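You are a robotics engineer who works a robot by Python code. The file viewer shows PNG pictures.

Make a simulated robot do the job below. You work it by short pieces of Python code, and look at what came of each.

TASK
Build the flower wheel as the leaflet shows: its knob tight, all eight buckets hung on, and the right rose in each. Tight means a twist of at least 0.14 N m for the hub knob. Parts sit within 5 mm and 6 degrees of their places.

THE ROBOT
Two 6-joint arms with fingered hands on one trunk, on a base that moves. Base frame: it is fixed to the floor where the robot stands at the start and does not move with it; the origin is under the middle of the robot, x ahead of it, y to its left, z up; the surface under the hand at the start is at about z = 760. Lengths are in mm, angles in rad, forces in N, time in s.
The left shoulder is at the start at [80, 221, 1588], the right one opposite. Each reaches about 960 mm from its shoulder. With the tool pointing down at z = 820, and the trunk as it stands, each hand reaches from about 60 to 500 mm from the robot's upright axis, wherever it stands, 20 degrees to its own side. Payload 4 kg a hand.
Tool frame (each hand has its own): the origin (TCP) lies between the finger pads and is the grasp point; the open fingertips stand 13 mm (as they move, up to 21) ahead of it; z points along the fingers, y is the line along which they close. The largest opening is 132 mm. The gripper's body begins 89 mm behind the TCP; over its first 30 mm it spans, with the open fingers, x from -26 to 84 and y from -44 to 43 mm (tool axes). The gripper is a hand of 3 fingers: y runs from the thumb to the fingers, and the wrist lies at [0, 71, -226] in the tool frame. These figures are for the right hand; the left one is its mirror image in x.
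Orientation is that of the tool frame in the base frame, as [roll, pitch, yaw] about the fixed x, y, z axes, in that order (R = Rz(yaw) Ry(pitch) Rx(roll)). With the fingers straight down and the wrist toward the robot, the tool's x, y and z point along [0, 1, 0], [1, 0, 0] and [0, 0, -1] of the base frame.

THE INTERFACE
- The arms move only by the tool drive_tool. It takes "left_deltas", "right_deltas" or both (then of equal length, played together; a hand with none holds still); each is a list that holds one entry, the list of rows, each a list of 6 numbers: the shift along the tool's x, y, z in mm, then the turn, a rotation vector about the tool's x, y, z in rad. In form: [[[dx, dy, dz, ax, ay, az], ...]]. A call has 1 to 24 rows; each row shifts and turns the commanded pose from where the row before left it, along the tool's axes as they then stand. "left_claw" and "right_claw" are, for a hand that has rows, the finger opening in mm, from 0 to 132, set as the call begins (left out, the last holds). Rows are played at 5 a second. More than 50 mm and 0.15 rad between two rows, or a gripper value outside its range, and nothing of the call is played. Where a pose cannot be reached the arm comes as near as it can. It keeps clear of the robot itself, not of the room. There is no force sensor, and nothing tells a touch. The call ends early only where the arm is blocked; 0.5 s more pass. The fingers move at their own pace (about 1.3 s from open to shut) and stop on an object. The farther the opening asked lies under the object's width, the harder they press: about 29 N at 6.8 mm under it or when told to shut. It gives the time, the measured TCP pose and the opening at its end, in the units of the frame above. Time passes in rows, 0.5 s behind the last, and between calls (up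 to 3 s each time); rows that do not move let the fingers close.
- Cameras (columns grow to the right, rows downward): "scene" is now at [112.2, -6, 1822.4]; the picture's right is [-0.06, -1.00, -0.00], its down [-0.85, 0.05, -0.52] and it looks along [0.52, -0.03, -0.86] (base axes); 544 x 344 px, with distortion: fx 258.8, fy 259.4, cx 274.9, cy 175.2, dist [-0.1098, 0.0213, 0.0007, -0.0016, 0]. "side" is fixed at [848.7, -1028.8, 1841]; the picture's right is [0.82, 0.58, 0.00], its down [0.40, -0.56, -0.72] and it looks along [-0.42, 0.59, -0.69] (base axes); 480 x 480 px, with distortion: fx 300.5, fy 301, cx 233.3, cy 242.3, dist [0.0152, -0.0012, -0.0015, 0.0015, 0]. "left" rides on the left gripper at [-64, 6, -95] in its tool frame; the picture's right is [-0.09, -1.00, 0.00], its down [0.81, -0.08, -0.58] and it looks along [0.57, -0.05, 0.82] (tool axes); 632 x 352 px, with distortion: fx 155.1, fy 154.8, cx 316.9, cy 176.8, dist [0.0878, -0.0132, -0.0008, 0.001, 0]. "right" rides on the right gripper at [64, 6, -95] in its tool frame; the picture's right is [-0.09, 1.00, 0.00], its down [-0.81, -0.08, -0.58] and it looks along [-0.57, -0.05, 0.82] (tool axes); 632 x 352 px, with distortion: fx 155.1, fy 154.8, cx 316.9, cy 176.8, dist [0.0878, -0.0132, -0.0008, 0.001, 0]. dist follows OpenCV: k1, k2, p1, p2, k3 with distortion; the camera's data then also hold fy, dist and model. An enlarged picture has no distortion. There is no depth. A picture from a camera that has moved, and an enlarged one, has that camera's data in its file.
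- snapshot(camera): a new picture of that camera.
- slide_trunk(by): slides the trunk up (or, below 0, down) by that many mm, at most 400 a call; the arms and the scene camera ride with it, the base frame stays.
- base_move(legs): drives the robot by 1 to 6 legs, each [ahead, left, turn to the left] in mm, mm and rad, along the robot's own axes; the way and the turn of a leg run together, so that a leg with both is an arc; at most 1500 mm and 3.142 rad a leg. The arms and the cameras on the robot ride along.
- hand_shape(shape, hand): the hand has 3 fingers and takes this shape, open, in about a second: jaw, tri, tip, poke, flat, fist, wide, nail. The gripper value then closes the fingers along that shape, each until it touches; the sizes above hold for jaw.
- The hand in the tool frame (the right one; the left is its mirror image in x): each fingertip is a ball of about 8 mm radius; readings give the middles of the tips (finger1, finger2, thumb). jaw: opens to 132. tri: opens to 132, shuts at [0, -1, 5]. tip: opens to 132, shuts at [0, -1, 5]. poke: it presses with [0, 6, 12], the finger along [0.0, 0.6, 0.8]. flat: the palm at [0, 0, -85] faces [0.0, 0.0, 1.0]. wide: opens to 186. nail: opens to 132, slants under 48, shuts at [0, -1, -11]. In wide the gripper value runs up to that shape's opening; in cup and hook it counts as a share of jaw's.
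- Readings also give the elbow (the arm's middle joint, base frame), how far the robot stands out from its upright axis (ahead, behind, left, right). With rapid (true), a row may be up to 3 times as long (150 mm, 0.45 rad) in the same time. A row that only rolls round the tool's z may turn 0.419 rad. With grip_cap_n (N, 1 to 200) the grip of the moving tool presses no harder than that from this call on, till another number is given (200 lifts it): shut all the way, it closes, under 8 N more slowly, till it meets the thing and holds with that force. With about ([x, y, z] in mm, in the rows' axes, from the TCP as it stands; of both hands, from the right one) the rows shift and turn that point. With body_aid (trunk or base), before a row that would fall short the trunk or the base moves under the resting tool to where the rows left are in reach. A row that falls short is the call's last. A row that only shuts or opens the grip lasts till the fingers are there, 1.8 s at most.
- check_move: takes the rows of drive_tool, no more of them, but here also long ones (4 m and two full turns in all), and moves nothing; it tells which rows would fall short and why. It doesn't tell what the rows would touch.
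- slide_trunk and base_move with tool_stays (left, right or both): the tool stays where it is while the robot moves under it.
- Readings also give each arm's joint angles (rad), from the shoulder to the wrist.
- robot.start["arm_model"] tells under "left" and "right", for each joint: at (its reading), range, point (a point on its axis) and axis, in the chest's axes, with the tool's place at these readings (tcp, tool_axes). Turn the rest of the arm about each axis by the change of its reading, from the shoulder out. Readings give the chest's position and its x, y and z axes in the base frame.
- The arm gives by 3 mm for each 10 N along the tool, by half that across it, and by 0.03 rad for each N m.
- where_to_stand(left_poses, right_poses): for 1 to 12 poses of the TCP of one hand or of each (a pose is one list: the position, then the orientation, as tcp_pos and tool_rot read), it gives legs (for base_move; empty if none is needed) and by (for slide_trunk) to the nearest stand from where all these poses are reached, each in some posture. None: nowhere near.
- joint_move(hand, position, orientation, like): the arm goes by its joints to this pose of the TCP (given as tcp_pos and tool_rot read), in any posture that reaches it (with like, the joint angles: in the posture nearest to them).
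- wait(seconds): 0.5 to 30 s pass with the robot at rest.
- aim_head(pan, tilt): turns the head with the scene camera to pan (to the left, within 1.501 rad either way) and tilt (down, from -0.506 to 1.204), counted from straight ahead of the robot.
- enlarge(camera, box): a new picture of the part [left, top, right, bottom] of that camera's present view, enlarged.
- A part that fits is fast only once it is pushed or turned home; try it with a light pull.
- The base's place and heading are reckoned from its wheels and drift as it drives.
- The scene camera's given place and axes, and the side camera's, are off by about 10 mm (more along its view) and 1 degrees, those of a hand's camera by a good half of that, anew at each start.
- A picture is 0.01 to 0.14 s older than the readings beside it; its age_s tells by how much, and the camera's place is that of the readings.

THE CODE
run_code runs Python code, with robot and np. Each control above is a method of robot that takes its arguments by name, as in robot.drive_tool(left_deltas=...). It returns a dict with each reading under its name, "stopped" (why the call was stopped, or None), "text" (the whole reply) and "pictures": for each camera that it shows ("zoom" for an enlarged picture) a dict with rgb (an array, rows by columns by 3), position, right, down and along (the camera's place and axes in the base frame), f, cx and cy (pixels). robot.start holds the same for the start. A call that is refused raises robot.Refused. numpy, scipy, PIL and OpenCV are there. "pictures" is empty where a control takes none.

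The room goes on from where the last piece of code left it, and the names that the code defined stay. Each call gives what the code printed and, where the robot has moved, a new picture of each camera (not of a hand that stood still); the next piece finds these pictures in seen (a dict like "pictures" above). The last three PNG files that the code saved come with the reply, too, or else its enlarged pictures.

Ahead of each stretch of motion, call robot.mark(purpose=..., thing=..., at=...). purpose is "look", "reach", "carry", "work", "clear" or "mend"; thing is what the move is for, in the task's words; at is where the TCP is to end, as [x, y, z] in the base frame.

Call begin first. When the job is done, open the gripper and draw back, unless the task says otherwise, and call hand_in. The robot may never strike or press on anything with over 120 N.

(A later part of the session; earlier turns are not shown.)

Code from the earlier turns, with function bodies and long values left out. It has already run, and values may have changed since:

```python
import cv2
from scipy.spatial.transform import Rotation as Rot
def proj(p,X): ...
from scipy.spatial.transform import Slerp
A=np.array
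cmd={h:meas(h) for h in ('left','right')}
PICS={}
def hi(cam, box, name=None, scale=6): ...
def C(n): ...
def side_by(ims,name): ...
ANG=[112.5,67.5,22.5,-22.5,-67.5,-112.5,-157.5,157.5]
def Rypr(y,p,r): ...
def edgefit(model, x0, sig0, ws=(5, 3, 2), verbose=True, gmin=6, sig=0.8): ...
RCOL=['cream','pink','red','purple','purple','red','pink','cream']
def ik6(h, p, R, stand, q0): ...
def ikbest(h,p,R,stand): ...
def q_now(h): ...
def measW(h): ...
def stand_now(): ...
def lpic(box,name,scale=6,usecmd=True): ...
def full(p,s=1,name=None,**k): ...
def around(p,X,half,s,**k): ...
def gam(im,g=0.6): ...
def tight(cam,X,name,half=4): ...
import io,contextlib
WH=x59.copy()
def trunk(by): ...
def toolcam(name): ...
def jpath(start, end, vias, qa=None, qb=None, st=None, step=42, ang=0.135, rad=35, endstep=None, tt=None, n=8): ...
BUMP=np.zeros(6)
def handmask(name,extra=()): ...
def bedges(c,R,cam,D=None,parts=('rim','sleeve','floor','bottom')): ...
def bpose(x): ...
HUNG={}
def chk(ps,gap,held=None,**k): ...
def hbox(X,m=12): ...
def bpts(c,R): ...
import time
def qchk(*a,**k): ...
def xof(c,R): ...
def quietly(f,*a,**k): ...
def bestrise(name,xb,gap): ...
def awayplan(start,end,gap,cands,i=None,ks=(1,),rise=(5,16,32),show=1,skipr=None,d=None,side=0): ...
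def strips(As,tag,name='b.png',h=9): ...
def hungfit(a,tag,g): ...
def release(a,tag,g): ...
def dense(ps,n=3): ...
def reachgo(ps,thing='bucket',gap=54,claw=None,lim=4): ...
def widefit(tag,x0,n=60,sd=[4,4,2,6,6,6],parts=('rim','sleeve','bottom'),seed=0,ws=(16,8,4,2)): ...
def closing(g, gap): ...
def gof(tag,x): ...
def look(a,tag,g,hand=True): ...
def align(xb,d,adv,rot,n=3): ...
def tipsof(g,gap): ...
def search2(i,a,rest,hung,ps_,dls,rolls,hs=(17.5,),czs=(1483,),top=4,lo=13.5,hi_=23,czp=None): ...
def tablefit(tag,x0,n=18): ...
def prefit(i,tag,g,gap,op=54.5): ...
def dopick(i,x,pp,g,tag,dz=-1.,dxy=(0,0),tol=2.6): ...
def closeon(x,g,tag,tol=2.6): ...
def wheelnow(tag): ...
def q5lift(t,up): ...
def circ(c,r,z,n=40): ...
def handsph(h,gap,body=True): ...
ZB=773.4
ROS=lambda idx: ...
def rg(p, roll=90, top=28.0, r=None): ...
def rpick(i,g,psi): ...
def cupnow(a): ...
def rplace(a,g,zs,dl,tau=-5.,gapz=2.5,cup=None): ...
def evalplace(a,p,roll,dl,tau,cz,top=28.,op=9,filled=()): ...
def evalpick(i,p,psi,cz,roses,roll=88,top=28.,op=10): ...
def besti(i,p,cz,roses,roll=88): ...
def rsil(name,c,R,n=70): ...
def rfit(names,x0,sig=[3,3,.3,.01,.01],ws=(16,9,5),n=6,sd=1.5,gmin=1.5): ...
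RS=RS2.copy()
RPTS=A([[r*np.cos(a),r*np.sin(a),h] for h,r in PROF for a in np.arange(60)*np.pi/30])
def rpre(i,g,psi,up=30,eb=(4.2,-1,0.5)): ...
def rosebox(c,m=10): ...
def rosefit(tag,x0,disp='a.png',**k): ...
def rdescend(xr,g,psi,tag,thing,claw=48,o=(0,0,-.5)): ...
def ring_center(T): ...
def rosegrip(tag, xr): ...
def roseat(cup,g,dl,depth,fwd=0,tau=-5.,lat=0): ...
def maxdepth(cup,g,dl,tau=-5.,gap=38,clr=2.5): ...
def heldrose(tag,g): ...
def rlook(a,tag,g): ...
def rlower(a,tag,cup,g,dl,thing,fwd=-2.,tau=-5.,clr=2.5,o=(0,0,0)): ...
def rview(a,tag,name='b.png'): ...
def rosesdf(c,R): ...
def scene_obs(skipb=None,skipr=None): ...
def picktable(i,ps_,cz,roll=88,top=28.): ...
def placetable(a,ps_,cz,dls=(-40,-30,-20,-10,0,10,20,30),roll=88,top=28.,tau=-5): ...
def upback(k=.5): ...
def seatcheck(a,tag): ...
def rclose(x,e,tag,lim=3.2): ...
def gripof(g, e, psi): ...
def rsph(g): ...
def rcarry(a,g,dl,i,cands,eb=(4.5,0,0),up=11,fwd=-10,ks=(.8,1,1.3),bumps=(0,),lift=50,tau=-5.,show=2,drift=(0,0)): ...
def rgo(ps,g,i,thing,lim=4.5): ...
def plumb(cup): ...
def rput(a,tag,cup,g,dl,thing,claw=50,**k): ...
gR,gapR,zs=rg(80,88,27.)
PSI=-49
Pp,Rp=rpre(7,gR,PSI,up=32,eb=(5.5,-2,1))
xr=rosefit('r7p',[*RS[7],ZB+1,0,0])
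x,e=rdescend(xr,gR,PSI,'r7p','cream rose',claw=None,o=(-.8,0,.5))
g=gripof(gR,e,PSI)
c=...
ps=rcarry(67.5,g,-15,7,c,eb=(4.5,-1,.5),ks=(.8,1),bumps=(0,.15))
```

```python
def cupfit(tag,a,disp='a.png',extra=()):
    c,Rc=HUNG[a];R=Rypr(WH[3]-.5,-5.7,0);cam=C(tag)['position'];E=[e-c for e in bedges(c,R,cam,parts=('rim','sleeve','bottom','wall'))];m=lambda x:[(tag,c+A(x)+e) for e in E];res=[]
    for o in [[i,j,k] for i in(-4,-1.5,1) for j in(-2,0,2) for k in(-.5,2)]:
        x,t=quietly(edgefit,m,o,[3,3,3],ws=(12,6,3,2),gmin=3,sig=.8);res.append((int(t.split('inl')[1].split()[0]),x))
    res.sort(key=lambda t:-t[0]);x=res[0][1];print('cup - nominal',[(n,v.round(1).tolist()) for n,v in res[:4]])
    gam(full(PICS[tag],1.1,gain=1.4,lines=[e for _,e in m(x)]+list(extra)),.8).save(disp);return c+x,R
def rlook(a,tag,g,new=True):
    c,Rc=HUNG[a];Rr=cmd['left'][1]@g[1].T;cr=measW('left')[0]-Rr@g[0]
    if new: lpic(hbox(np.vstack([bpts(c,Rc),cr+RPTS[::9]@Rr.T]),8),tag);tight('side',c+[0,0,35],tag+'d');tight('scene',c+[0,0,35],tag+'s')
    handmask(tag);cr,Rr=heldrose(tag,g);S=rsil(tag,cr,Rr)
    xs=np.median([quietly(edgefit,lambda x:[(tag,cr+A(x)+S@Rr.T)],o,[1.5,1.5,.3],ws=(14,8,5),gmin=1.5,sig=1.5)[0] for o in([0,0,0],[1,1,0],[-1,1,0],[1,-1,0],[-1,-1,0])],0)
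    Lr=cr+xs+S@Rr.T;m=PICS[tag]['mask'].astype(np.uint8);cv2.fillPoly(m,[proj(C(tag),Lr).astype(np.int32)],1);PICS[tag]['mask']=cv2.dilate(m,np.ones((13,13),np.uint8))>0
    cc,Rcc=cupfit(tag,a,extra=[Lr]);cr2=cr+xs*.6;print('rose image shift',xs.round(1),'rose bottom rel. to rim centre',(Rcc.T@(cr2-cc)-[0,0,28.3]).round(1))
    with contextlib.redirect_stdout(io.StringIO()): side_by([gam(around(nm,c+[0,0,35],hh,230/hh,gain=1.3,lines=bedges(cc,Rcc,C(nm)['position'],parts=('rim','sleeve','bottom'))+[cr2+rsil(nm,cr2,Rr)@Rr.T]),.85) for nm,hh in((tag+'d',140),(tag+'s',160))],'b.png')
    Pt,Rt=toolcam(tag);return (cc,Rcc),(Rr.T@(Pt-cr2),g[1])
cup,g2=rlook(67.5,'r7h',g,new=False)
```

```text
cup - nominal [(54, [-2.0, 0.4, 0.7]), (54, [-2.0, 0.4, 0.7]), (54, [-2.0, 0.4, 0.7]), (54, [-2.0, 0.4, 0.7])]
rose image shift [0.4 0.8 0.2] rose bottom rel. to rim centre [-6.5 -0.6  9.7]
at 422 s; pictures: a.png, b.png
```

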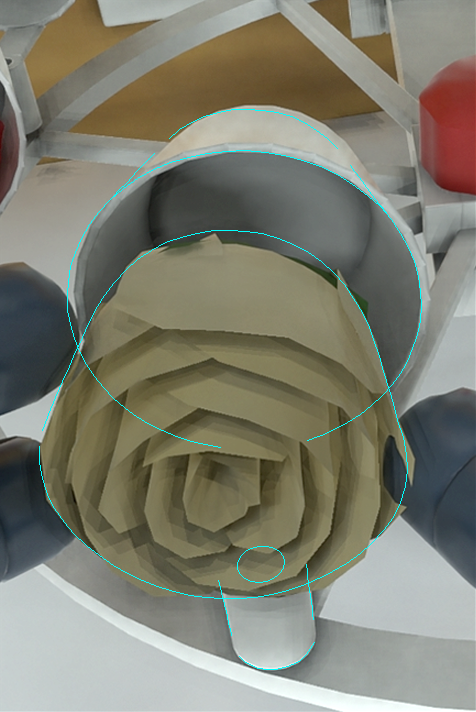

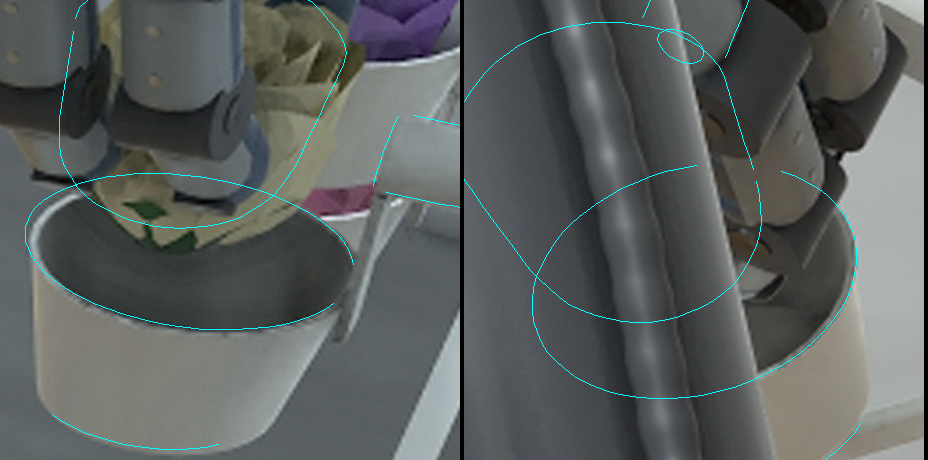

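```python
rput(67.5,'r7h',cup,g2,-15,'cream rose',fwd=-3.2,clr=3.,o=(0,.8,.6))
for i in(0,1,2,3):
    print('rose',i,RCOL[i]);picktable(i,(72,64,60),1483)
for a in(-22.5,-157.5): print(a);placetable(a,(66,62,58),1483,dls=(-30,-20,-10,0,10,20))
for a in(-67.5,-112.5): print(a);placetable(a,(76,72,68,64),1483,dls=(-50,-40,-30,-20,0,10,20,30))
```

```text
depth 10.0
move [  5.1   1.4 -18.6] [0. 0. 0.]
left cmd [ 752.73  294.77 1099.09] err [ 6.07 -1.05 -0.99] rot err [-0.08  0.04 -0.05] gap 37.3 t 422.5 chest z 1394.7
left cmd [ 752.73  294.77 1099.09] err [ 5.28  0.25 -0.69] rot err [-0.08  0.04 -0.05] gap 49.0 t 423.7 chest z 1394.7
rose 0 cream
72 -70:r1,e590,q-1.01 -63:r5,e593,q-1.10 -56:r9,e597,q-1.19 -49:r13,e602,q-1.29 -42:r11,e608,q-1.38 -35:r7,e614,q-1.47 -28:r4,e621,q-1.56 -21:r3,e629,q-1.64 -14:r3,e637,q-1.72 -7:r3,e645,q-1.79 0:r2,e654,q-1.85 7:r-0,e662,q-1.90 14:r-2,e670,q-1.95 21:r-1,e678,q-1.98
64 -70:r1,e585,q-0.85 -63:r5,e587,q-0.94 -56:r9,e590,q-1.05 -49:r13,e594,q-1.16 -42:r13,e600,q-1.27 -35:r10,e607,q-1.37 -28:r6,e614,q-1.48 -21:r4,e623,q-1.57 -14:r2,e632,q-1.66 -7:r2,e641,q-1.74 0:r3,e651,q-1.81 7:r-1,e661,q-1.87 14:r-3,e671,q-1.92 21:r-3,e681,q-1.96 28:r-3,e691,q-1.99
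60 -70:r1,e585,q-0.76 -63:r5,e586,q-0.86 -56:r8,e589,q-0.97 -49:r13,e593,q-1.09 -42:r14,e598,q-1.21 -35:r11,e605,q-1.33 -28:r8,e613,q-1.43 -21:r5,e622,q-1.54 -14:r3,e631,q-1.63 -7:r2,e641,q-1.72 0:r3,e652,q-1.79 7:r-1,e663,q-1.85 14:r-4,e674,q-1.91 21:r-5,e685,q-1.95 28:r-5,e696,q-1.97
rose 1 pink
72 -70:r1,e622,q-1.08 -63:r4,e627,q-1.17 -56:r8,e632,q-1.26 -49:r8,e638,q-1.35 -42:r6,e645,q-1.44 -35:r2,e652,q-1.52 -28:r2,e660,q-1.60 -21:r1,e669,q-1.67 -14:r0,e677,q-1.73 -7:r2,e686,q-1.78 0:r2,e695,q-1.83 7:r6,e703,q-1.86 14:r11,e712,q-1.88
64 -70:r1,e614,q-0.93 -63:r4,e618,q-1.03 -56:r8,e622,q-1.14 -49:r4,e628,q-1.24 -42:r3,e635,q-1.34 -35:r-0,e643,q-1.44 -28:r-1,e652,q-1.53 -21:r-1,e662,q-1.61 -14:r-1,e672,q-1.69 -7:r0,e682,q-1.75 0:r4,e693,q-1.80 7:r9,e703,q-1.84
60 -70:r1,e613,q-0.86 -63:r4,e615,q-0.96 -56:r7,e620,q-1.08 -49:r2,e625,q-1.19 -42:r2,e633,q-1.30 -35:r-2,e641,q-1.40 -28:r-3,e650,q-1.50 -21:r-3,e660,q-1.59 -14:r-2,e671,q-1.66 -7:r1,e682,q-1.73 0:r5,e694,q-1.79 7:r10,e705,q-1.82
rose 2 red
72 -70:r-13,e620,q-0.95 -63:r-11,e622,q-1.03 -56:r-9,e626,q-1.12 -49:r-5,e630,q-1.21 -42:r-1,e636,q-1.30 -35:r2,e643,q-1.39 -28:r5,e650,q-1.47 -21:r3,e657,q-1.55 -14:r3,e666,q-1.63 -7:r3,e674,q-1.69 0:r2,e683,q-1.75 7:r-0,e692,q-1.80 14:r-2,e700,q-1.84 21:r-1,e709,q-1.87
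64 -70:r-14,e614,q-0.79 -63:r-13,e615,q-0.88 -56:r-11,e617,q-0.98 -49:r-8,e621,q-1.08 -42:r-3,e626,q-1.19 -35:r-0,e633,q-1.29 -28:r3,e640,q-1.39 -21:r4,e649,q-1.48 -14:r2,e658,q-1.57 -7:r2,e668,q-1.65 0:r3,e678,q-1.71 7:r-1,e689,q-1.77 14:r-3,e699,q-1.82 21:r-3,e710,q-1.84
60 -70:r-15,e613,q-0.71 -63:r-15,e613,q-0.80 -56:r-12,e615,q-0.90 -49:r-10,e619,q-1.01 -42:r-5,e624,q-1.13 -35:r-1,e630,q-1.24 -28:r2,e638,q-1.34 -21:r5,e646,q-1.45 -14:r3,e656,q-1.54 -7:r2,e667,q-1.62 0:r3,e678,q-1.69 7:r-1,e689,q-1.76 14:r-4,e701,q-1.80 21:r-5,e712,q-1.83
rose 3 purple
72 -70:r-13,e650,q-1.00 -63:r-11,e654,q-1.08 -56:r-9,e659,q-1.17 -49:r-5,e665,q-1.26 -42:r-1,e671,q-1.34 -35:r2,e679,q-1.42 -28:r2,e687,q-1.50 -21:r1,e695,q-1.56 -14:r1,e704,q-1.62
64 -70:r-14,e641,q-0.86 -63:r-13,e644,q-0.95 -56:r-11,e648,q-1.05 -49:r-8,e653,q-1.15 -42:r-3,e660,q-1.25 -35:r-0,e668,q-1.35 -28:r-1,e677,q-1.43 -21:r-1,e686,q-1.51 -14:r-1,e696,q-1.58 -7:r1,e707,q-1.64
60 -70:r-15,e639,q-0.78 -63:r-15,e641,q-0.88 -56:r-12,e645,q-0.99 -49:r-10,e650,q-1.10 -42:r-5,e657,q-1.20 -35:r-1,e665,q-1.30 -28:r-3,e674,q-1.40 -21:r-3,e684,q-1.49 -14:r-2,e695,q-1.56 -7:r1,e706,q-1.62
-22.5
66 -30: lf51 wh22 o5 s16 d7 q-0.91 | -20: lf52 wh27 o6 s20 d7 q-0.99 | -10: lf54 wh29 o6 s23 d7 q-1.10 | 0: lf55 wh24 o6 s19 d7 q-1.23 | 10: lf55 wh20 o5 s14 d7 q-1.36
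62 -30: lf43 wh22 o10 s16 d6 q-0.84 | -20: lf43 wh27 o10 s20 d6 q-0.92 | -10: lf44 wh29 o10 s23 d6 q-1.03 | 0: lf47 wh24 o10 s19 d6 q-1.16 | 10: lf51 wh20 o9 s15 d6 q-1.30 | 20: lf53 wh15 o8 s10 d6 q-1.44
58 -30: lf35 wh23 o14 s16 d4 q-0.77 | -20: lf35 wh27 o15 s20 d4 q-0.84 | -10: lf35 wh29 o15 s23 d4 q-0.96 | 0: lf37 wh25 o15 s19 d4 q-1.09 | 10: lf42 wh20 o14 s15 d4 q-1.24 | 20: lf49 wh15 o13 s11 d4 q-1.39
-157.5
66 -30: lf69 wh23 o5 s16 d7 q-0.70 | -20: lf68 wh27 o6 s20 d7 q-0.73 | -10: lf67 wh29 o6 s23 d7 q-0.79 | 0: lf65 wh24 o6 s19 d7 q-0.88 | 10: lf65 wh20 o5 s14 d7 q-0.99
62 -30: lf59 wh23 o10 s16 d6 q-0.66 | -20: lf58 wh27 o10 s20 d6 q-0.68 | -10: lf59 wh29 o10 s23 d6 q-0.73 | 0: lf62 wh24 o10 s19 d6 q-0.82 | 10: lf60 wh20 o9 s15 d6 q-0.93 | 20: lf60 wh15 o8 s10 d6 q-1.05
58 -30: lf50 wh23 o14 s16 d4 q-0.63 | -20: lf48 wh27 o15 s20 d4 q-0.63 | -10: lf47 wh29 o15 s23 d4 q-0.67 | 0: lf50 wh25 o15 s19 d4 q-0.75 | 10: lf55 wh20 o14 s15 d4 q-0.86 | 20: lf55 wh15 o13 s11 d4 q-1.00
-67.5
76 -40: lf23 wh10 o11 s12 d11 q-0.73
72 -50: lf19 wh8 o21 s7 d10 q-0.67 | -40: lf18 wh14 o14 s12 d10 q-0.68 | -30: lf17 wh19 o7 s16 d10 q-0.74
68 -50: lf11 wh9 o22 s7 d8 q-0.64
64 
-112.5
76 
72 
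68 
64 10: lf19 wh18 o7 s14 d7 q-0.90 | 20: lf26 wh14 o15 s10 d7 q-1.03
at 424 s; pictures: scene, left, side, a.png, b.png, c.png
```

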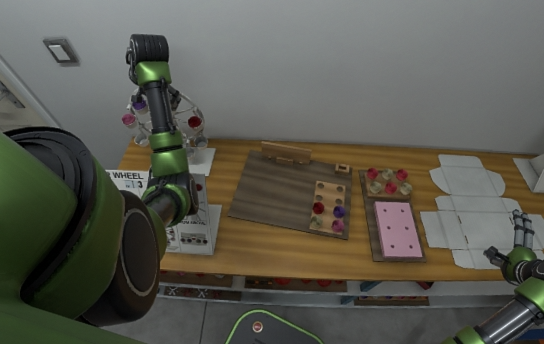

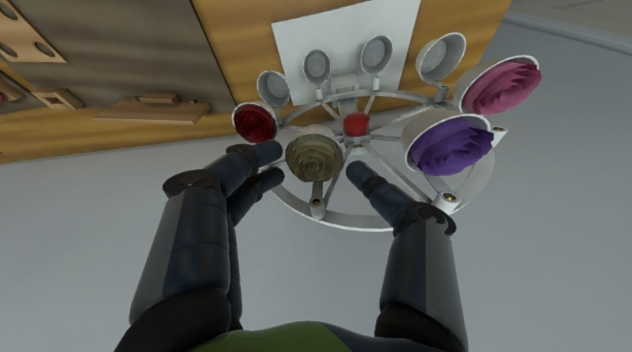

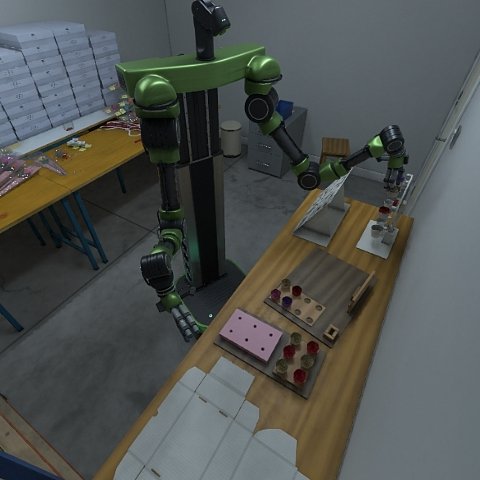

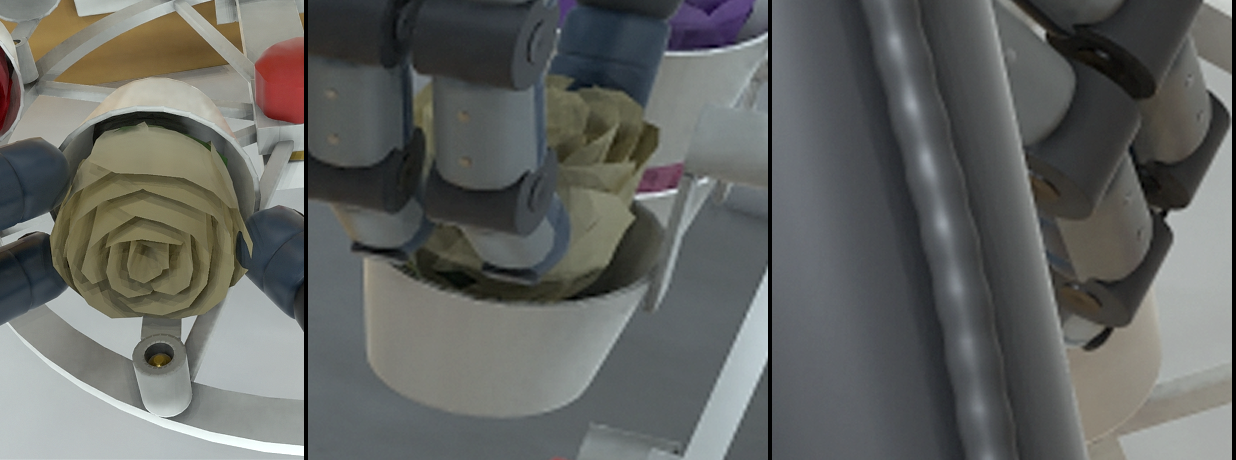

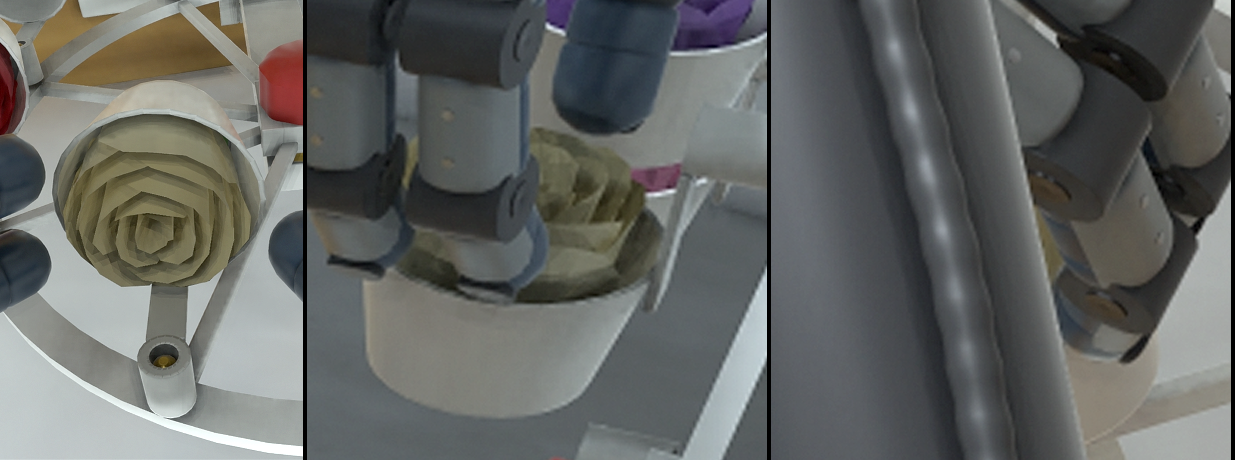

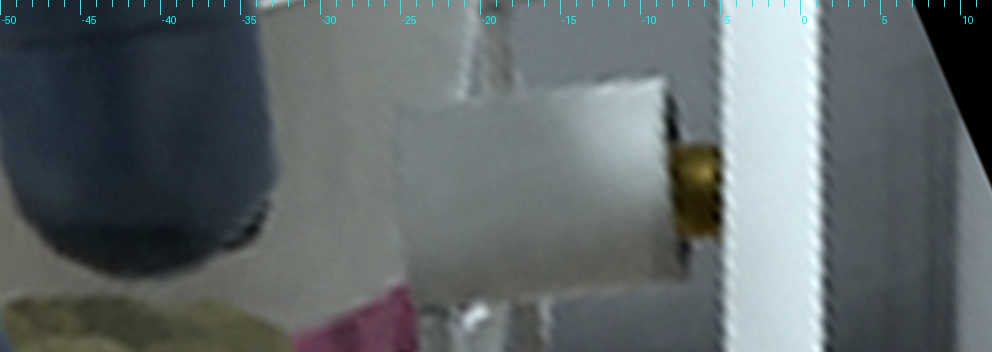

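```python
placetable(-112.5,(68,66,64),1500,dls=(10,15,20,25,30));placetable(-67.5,(76,72),1500,dls=(-45,-40,-35));picktable(0,(65,),1394)
gR,gapR,zs=rg(65,88,28.);print(zs);PSI=-45;Pp,Rp=rpre(0,gR,PSI,up=34,eb=(4.5,-2,2))
c=[[o,[x2,30,z2],[545,-180,885]] for o in([-28,-15,0],[-25,-25,3]) for x2,z2 in((670,1030),(650,1010))]
ps=awayplan(cmd['left'],(Pp,Rp),49,c,ks=(1,1.4),d=upback(1.),rise=(10,26),show=1)
reachgo(ps,'cream rose',49)
xr=rosefit('r0p',[*RS[0],ZB+1,0,0]);print(xr[:2]-RS[0],toolcam('r0p')[0]-cmd['left'][0])
side_by(seatcheck(67.5,'q4'),'b.png');strips(ANG,'s9','c.png')
```

```text
68 15: lf41 wh16 o9 s12 d8 q-0.97
66 10: lf33 wh18 o5 s14 d7 q-0.88 | 15: lf37 wh16 o10 s12 d7 q-0.94 | 20: lf39 wh13 o7 s10 d7 q-1.01
64 10: lf27 wh18 o7 s14 d7 q-0.85 | 15: lf31 wh16 o12 s12 d7 q-0.92 | 20: lf35 wh14 o15 s10 d7 q-0.99 | 25: lf38 wh12 o6 s8 d7 q-1.05
76 -45: lf30 wh7 o12 s9 d11 q-0.65 | -40: lf30 wh10 o11 s12 d11 q-0.67 | -35: lf30 wh13 o8 s14 d11 q-0.70
72 -45: lf22 wh11 o18 s9 d10 q-0.61 | -40: lf22 wh14 o14 s12 d10 q-0.63 | -35: lf22 wh17 o10 s14 d10 q-0.65
65 -70:r1,e516,q-1.09 -63:r5,e518,q-1.18 -56:r9,e521,q-1.27 -49:r13,e526,q-1.37 -42:r13,e533,q-1.47 -35:r10,e540,q-1.57 -28:r6,e549,q-1.67 -21:r4,e558,q-1.77 -14:r2,e568,q-1.86 -7:r2,e578,q-1.94
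[17.86 28.   23.02]
19 [[-28, -15, 0], [670, 30, 1030], [545, -180, 885]] 1.4 n 17 e 0.0 ext 513 dq 0.12 q5 -1.86 | wheel 37@0 roses 8@16 hung 7@0 | held:  | q [-0.5 -0.1  1.8 -0.7 -1.4 -1.3]
last stretch {'roses': 8}
left cmd [ 537.26 -217.    831.65] err [ 6.3  -3.29 -1.25] rot err [-0.05 -0.11  0.06] gap 49.1 t 428.6 chest z 1393.4
rose [ 548.3 -223.7  774.5    0.    -0. ] spread [0.  0.  0.1] med 1.49
[0.54 2.5 ] [ 4.77 -2.19 -0.98]
at 429 s; pictures: scene, left, side, a.png, b.png, c.png
```

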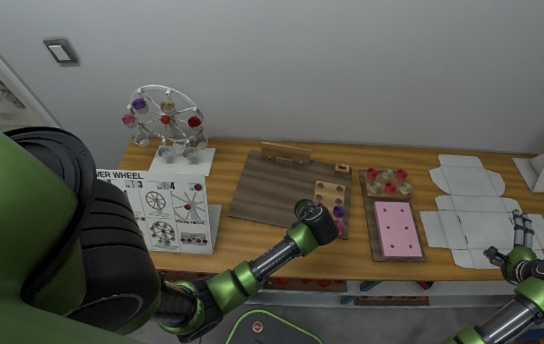

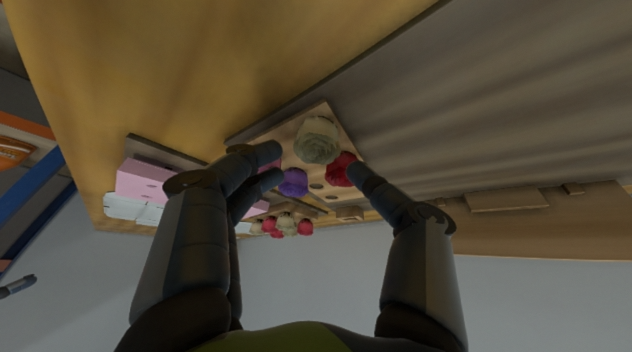

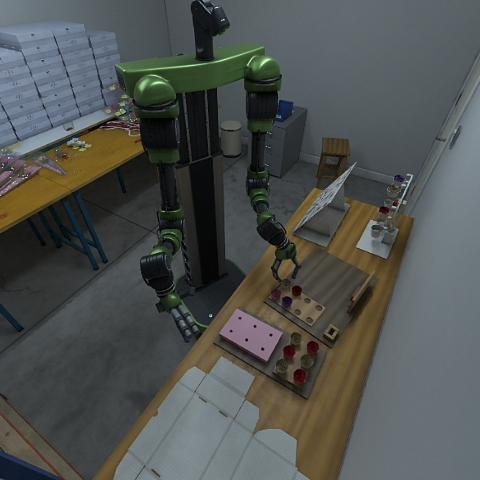

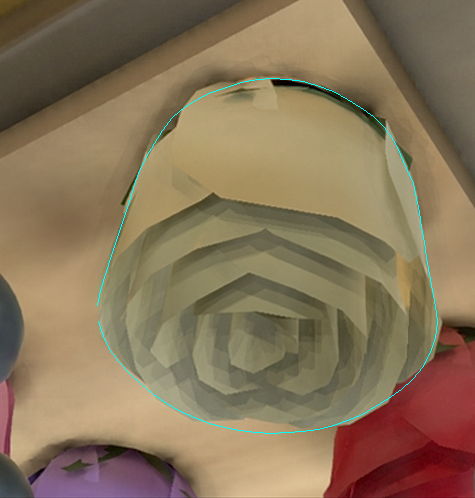

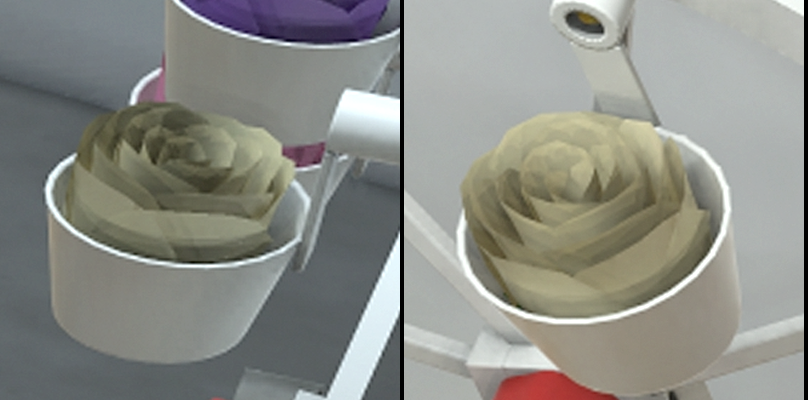

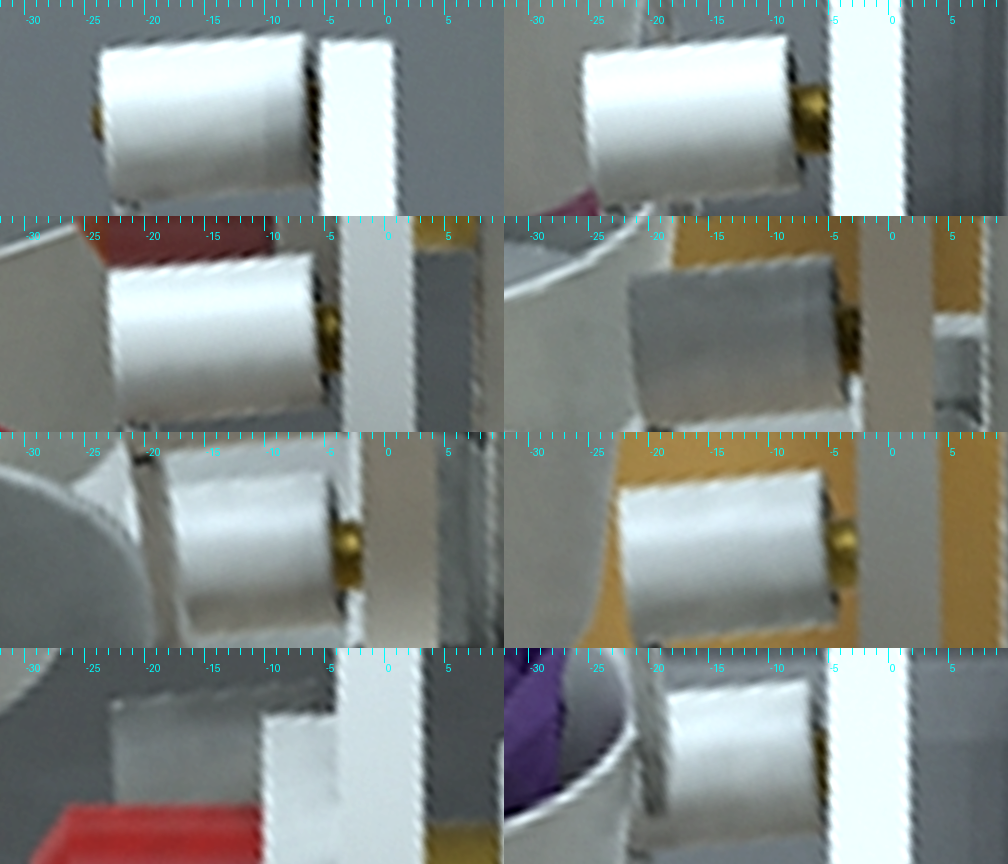

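```python
hi('scene',(96,168,222,256),'leaf2');gam(full(PICS['leaf2'],1.7,gain=1.3),.9).save('c.png')
x,e=rdescend(xr,gR,PSI,'r0p','cream rose',claw=None,o=(0,-.5,0))
rclose(x,e,'r0c');g=gripof(gR,e,PSI)
```

```text
left cmd [ 542.72 -220.    802.56] err [ 5.72 -2.2  -1.76] rot err [-0.05 -0.11  0.06] gap 49.1 t 430.0 chest z 1393.4
rose [ 547.6 -223.9  774.7    0.    -0. ] spread [1.5 0.2 0.2] med 1.49
tool-ideal (fwd,left,up) [-0.2  0.1  0.2]
left cmd [ 542.72 -220.    802.56] err [ 5.52 -2.3  -2.16] rot err [-0.09  0.01  0.07] gap 38.1 t 431.0 chest z 1393.4
[[-12.0, 26.8, 5.3], [12.1, 27.4, 5.4], [0.2, -27.0, 4.0]]
grip [-2.5  1.  27.2] ring r 28.2 tip heights [17.8 27.9 23.3]
at 431 s; pictures: scene, left, side, c.png, b.png, a.png
```

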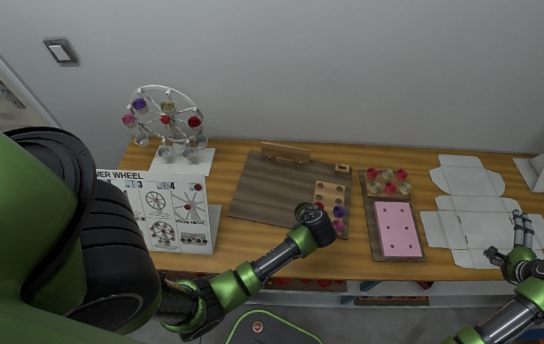

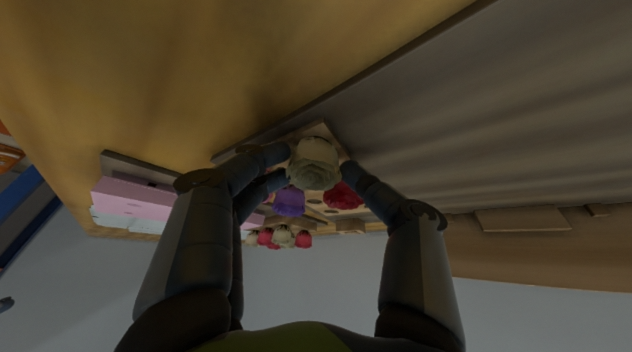

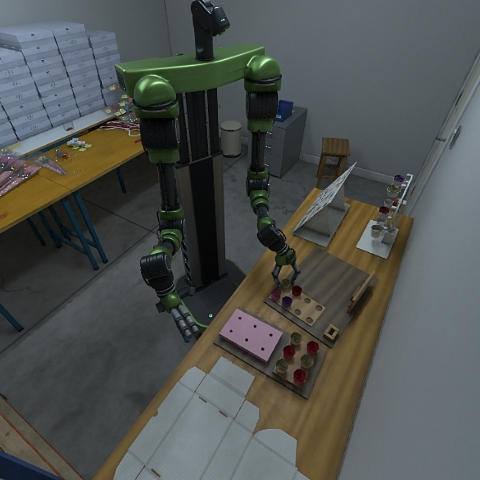

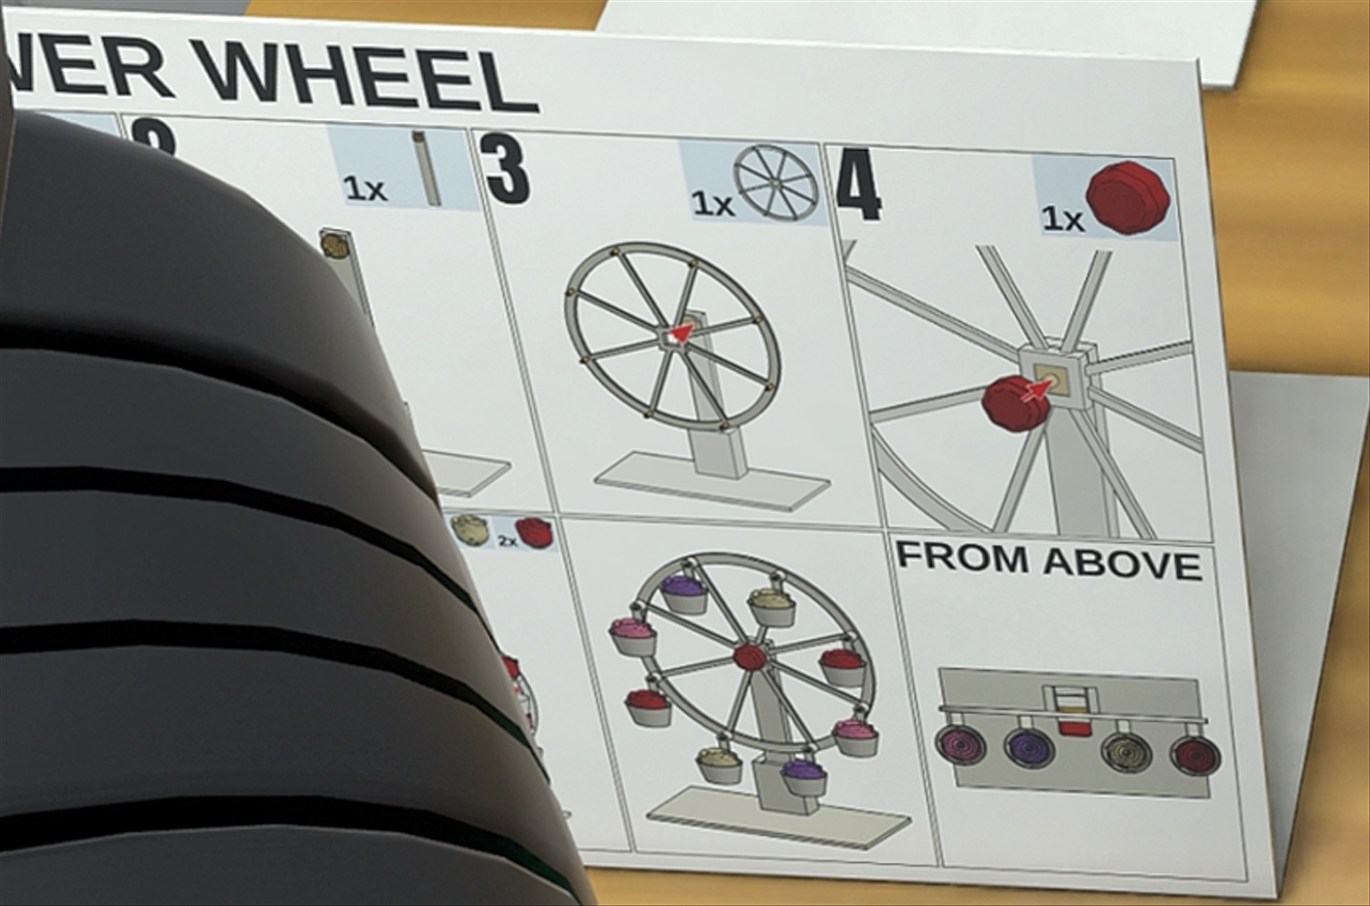

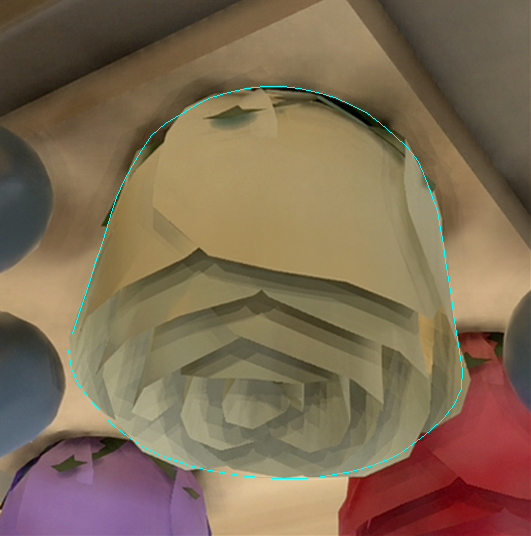

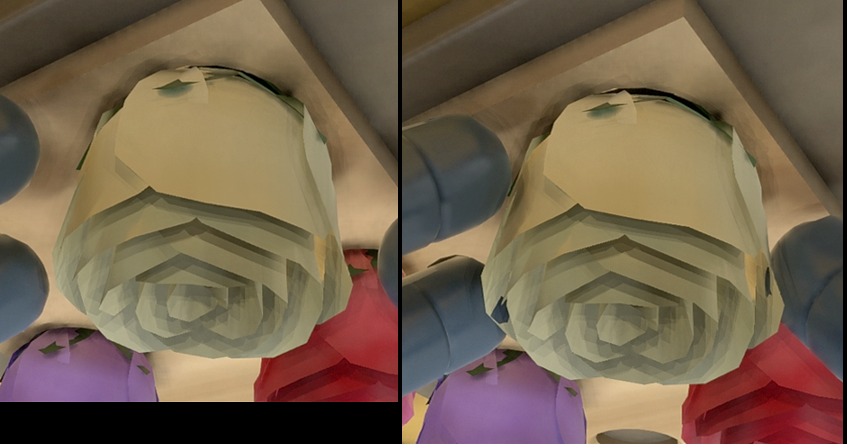

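```python
robot.mark(purpose='carry',thing='cream rose',at=[float(v) for v in cmd['left'][0]+[0,0,106]])
trunk(106)
def freecarry(a,g,dl,i,cands,eb=(3,-1,0),up=11,fwd=-10,ks=(.7,1,1.4),bumps=(0,),tau=-5.,show=3,lead=()):
    Ph,Rh=roseat(HUNG[a],g,dl,-up,fwd,tau);Ph=Ph-A(eb);print(Ph,'depth',maxdepth(HUNG[a],g,dl,tau));qh=ikbest('left',Ph,Rh,stand_now())[0];res=[];held=rsph(g);lead=list(lead);s0=lead[-1] if lead else cmd['left']
    qa=ik6('left',*s0,stand_now(),q_now('left'))[0]
    for b in bumps:
        BUMP[4]=b
        for v in cands:
            for k in ks:
                ps=lead+jpath(s0,(Ph,Rh),v,qa=qa,qb=qh,step=44,ang=.14,tt=lambda t:np.clip(t/.95,0,1)**k);ps=ps[:-1]+[(ps[-1][0]*.75+ps[-2][0]*.25,Slerp([0,1],Rot.from_matrix([ps[-2][1],ps[-1][1]]))(.75).as_matrix()),ps[-1]]
                w,m,mh=qchk(dense(ps[len(lead):-2],2),38,held=held,skipr=i)
                res.append((min([vv[0]/(1.4 if kk=='leaflet' else 1) for kk,vv in m.items()]+[vv[0] for vv in mh.values()])-100*(w>.5)-.1*len(ps),v,k,b,ps))
    BUMP[:]=0;res.sort(key=lambda t:-t[0])
    for s,v,k,b,ps in res[:show]: print('%.0f'%s,v,k,b,end=' ');chk(dense(ps,2),38,held=held,skipr=i)
    return res[0][-1]
c=[[[x0,60,920],[x1,230,z1],[x2,y2,z2]] for x0 in(680,) for x1,z1 in((695,915),(705,935),(700,895)) for x2,y2,z2 in((715,360,888),(710,340,890),(705,375,892))]
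t0=time.time();ps=freecarry(-112.5,g,17,0,c,bumps=(0,-.15));print(time.time()-t0)
```

```text
trunk 1393.4 -> 1500.0 err [ 3.72 -3.19 -2.76] [-0.05 -0.03  0.03] t 432.8
[742.85 391.36 876.98] depth 7.5
15 [[680, 60, 920], [695, 230, 915], [710, 340, 890]] 1.4 0 n 30 e 0.0 ext 670 dq 0.16 q5 -1.31 | leaflet 23@13 leafstand 26@23 wheel 19@29 hung 16@29 | held: wheel 17@29 hung 6@29 | q [ 0.8  0.4  1.  -0.8 -1.  -1.2]
15 [[680, 60, 920], [695, 230, 915], [705, 375, 892]] 1.4 0 n 32 e 0.0 ext 670 dq 0.16 q5 -1.31 | leaflet 23@13 leafstand 26@25 wheel 19@31 hung 16@31 | held: wheel 17@31 hung 6@31 | q [ 0.8  0.4  1.  -0.8 -1.  -1.2]
15 [[680, 60, 920], [700, 230, 895], [705, 375, 892]] 1.4 0 n 32 e 0.0 ext 670 dq 0.16 q5 -1.31 | leaflet 23@22 leafstand 19@21 wheel 19@31 hung 16@31 | held: wheel 17@31 hung 6@31 | q [ 0.8  0.4  1.  -0.8 -1.  -1.2]
23.091564655303955
at 433 s; pictures: scene, right, left, side
```

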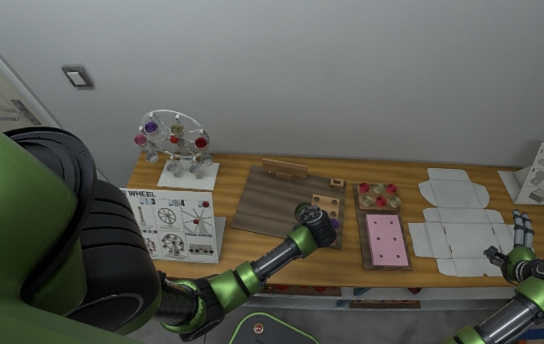

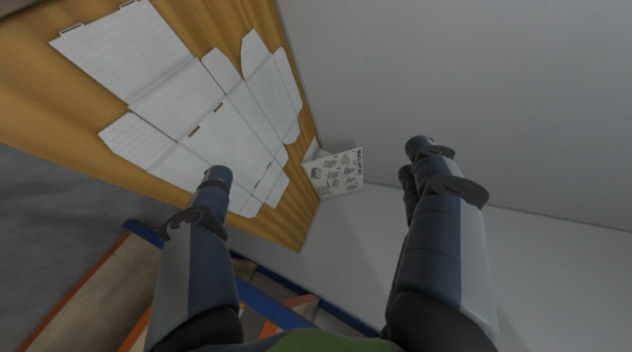

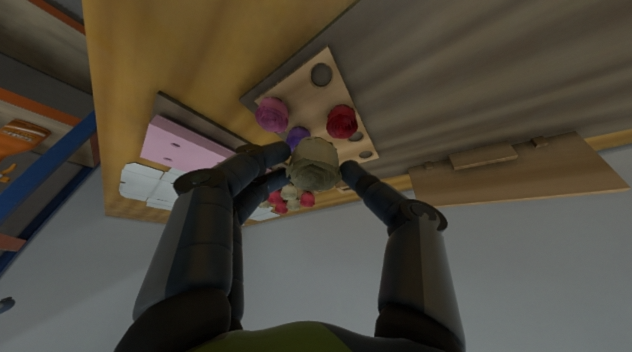

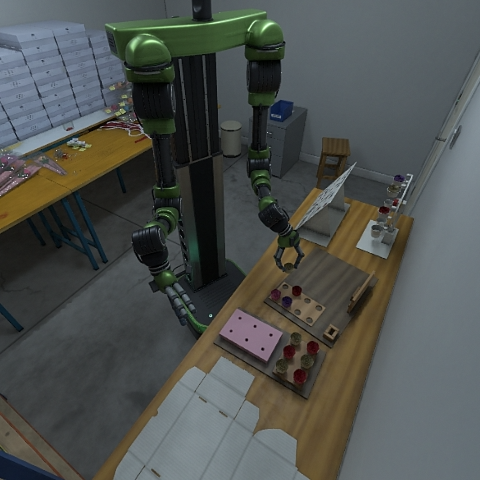

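```python
c=[[[x0,y0,920],[x1,230,z1],[712,345,890]] for x0,y0 in((700,50),(705,20)) for x1,z1 in((698,915),(702,905))]
ps=freecarry(-112.5,g,17,0,c,ks=(1.4,2),bumps=(0,-.1),show=2)
rgo(ps,g,0,'cream rose');cup,g2=rlook(-112.5,'r0h',g)
```

```text
[742.85 391.36 876.98] depth 7.5
14 [[700, 50, 920], [698, 230, 915], [712, 345, 890]] 2 0 n 32 e 0.0 ext 670 dq 0.17 q5 -1.28 | leaflet 25@26 leafstand 27@25 wheel 19@31 hung 16@31 | held: wheel 17@31 hung 6@31 | q [ 0.8  0.4  1.  -0.8 -1.  -1.2]
14 [[705, 20, 920], [698, 230, 915], [712, 345, 890]] 2 0 n 32 e 0.0 ext 670 dq 0.17 q5 -1.28 | leaflet 25@26 leafstand 27@25 wheel 19@31 hung 16@31 | held: wheel 17@31 hung 6@31 | q [ 0.8  0.4  1.  -0.8 -1.  -1.2]
last stretch 0.0 {'wheel': 19, 'hung': 16} {'wheel': 17, 'hung': 6}
left cmd [742.85 391.36 876.98] err [ 4.74 -3.28 -0.78] rot err [-0.02  0.01  0.07] gap 37.2 t 437.6 chest z 1498.7
cup - nominal [(35, [-1.2, 1.0, 1.9]), (35, [-1.2, 1.0, 1.9]), (34, [0.6, 2.5, 1.1]), (31, [-1.2, 1.0, 1.9])]
rose image shift [0.3 0.9 0.3] rose bottom rel. to rim centre [-7.9 -2.   9.1]
at 438 s; pictures: scene, left, side, a.png, b.png
```

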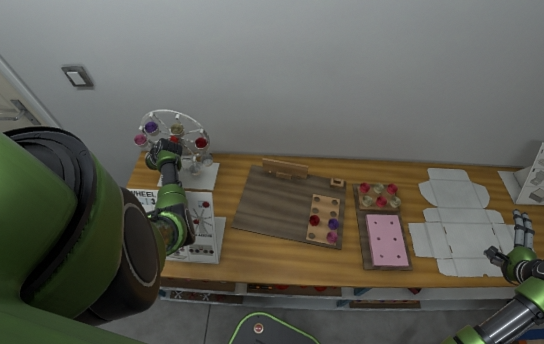

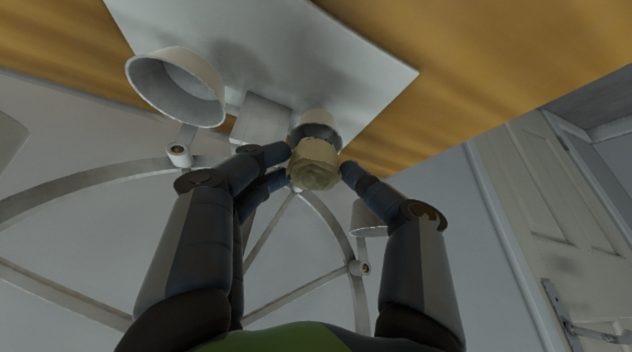

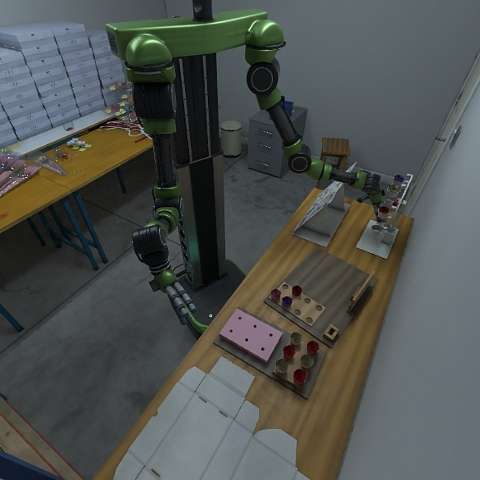

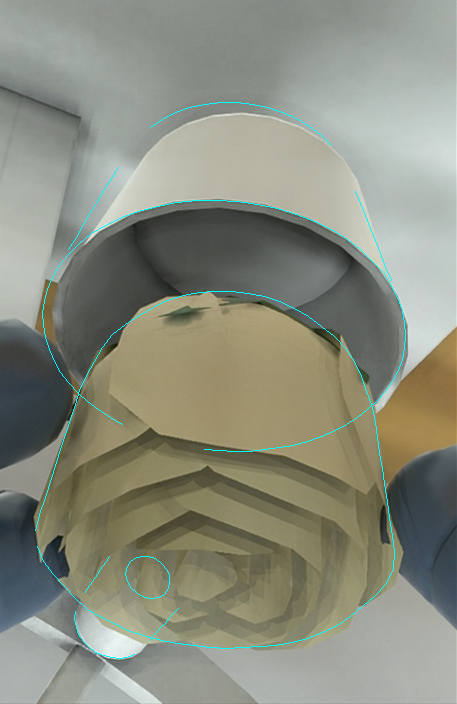

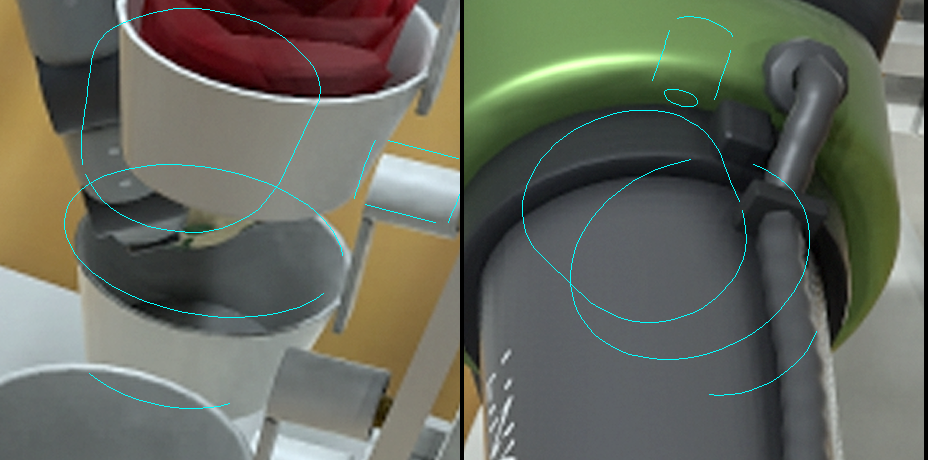

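```python
c_,R_=HUNG[-112.5];x0=xof(c_,R_);x0[:3]+=[2,2,0];x0[4]=-6.5
xc,L=widefit('r0h',x0,n=45,sd=[2,1.5,1.5,1,1,1],parts=('rim','sleeve','bottom','wall'),ws=(12,6,3,2));print(xc[:3]-c_)
gam(full(PICS['r0h'],1.1,gain=1.4,lines=[e for _,e in L]),.8).save('a.png')
cup=bpose(xc);cr,Rr=heldrose('r0h',g2);print((cup[1].T@(cr-cup[0])-[0,0,28.3]).round(1))
```

```text
[765.47 394.47 812.72   1.54  -7.07   2.95] [66, 66, 66, 66, 66, 65, 65, 64]
[1.06 3.79 0.88]
[-9.2 -2.7 10.8]
at 438 s; pictures: a.png
```

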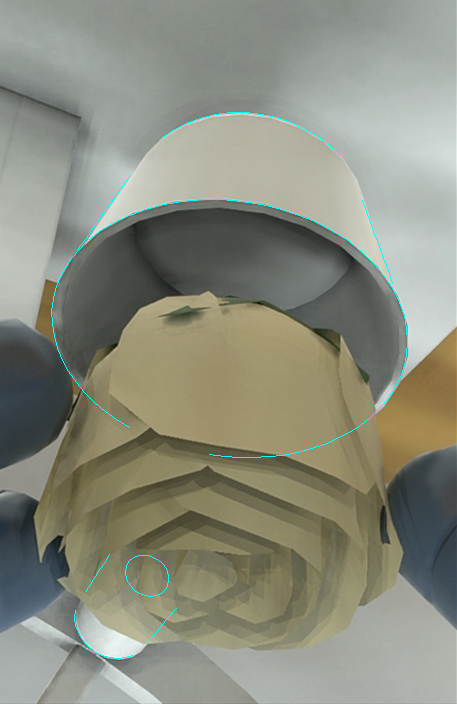

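```python
rput(-112.5,'r0h',cup,g2,17,'cream rose',fwd=-2.5,clr=3.2,claw=48)
picktable(2,(62,),1499);picktable(1,(62,),1499);picktable(3,(73,),1499)
```

```text
depth 6.5
move [  8.4   3.5 -16.1] [-0. -0.  0.]
left cmd [751.25 394.85 860.87] err [ 6.46 -2.22  0.13] rot err [-0.11 -0.03  0.13] gap 37.2 t 438.6 chest z 1498.7
left cmd [751.25 394.85 860.87] err [ 6.36 -2.22 -0.07] rot err [-0.11 -0.03  0.13] gap 47.2 t 439.7 chest z 1498.7
62 -70:r26,e626,q-0.71 -63:r22,e626,q-0.80 -56:r19,e629,q-0.90 -49:r16,e632,q-1.01 -42:r14,e637,q-1.12 -35:r11,e643,q-1.23 -28:r7,e651,q-1.33 -21:r4,e659,q-1.43 -14:r3,e669,q-1.52 -7:r2,e679,q-1.59 0:r3,e689,q-1.66 7:r-1,e700,q-1.71 14:r-4,e711,q-1.75
62 -70:r1,e626,q-0.86 -63:r4,e629,q-0.96 -56:r8,e633,q-1.07 -49:r12,e639,q-1.18 -42:r15,e646,q-1.29 -35:r21,e654,q-1.39 -28:r25,e663,q-1.48 -21:r29,e673,q-1.56 -14:r29,e683,q-1.63 -7:r25,e693,q-1.69 0:r21,e704,q-1.74
73 -70:r-13,e663,q-0.97 -63:r-11,e667,q-1.06 -56:r-8,e672,q-1.14 -49:r-5,e678,q-1.23 -42:r-1,e684,q-1.31 -35:r2,e692,q-1.39 -28:r2,e699,q-1.46 -21:r1,e708,q-1.52
at 440 s; pictures: scene, left, side, a.png, b.png, c.png
```

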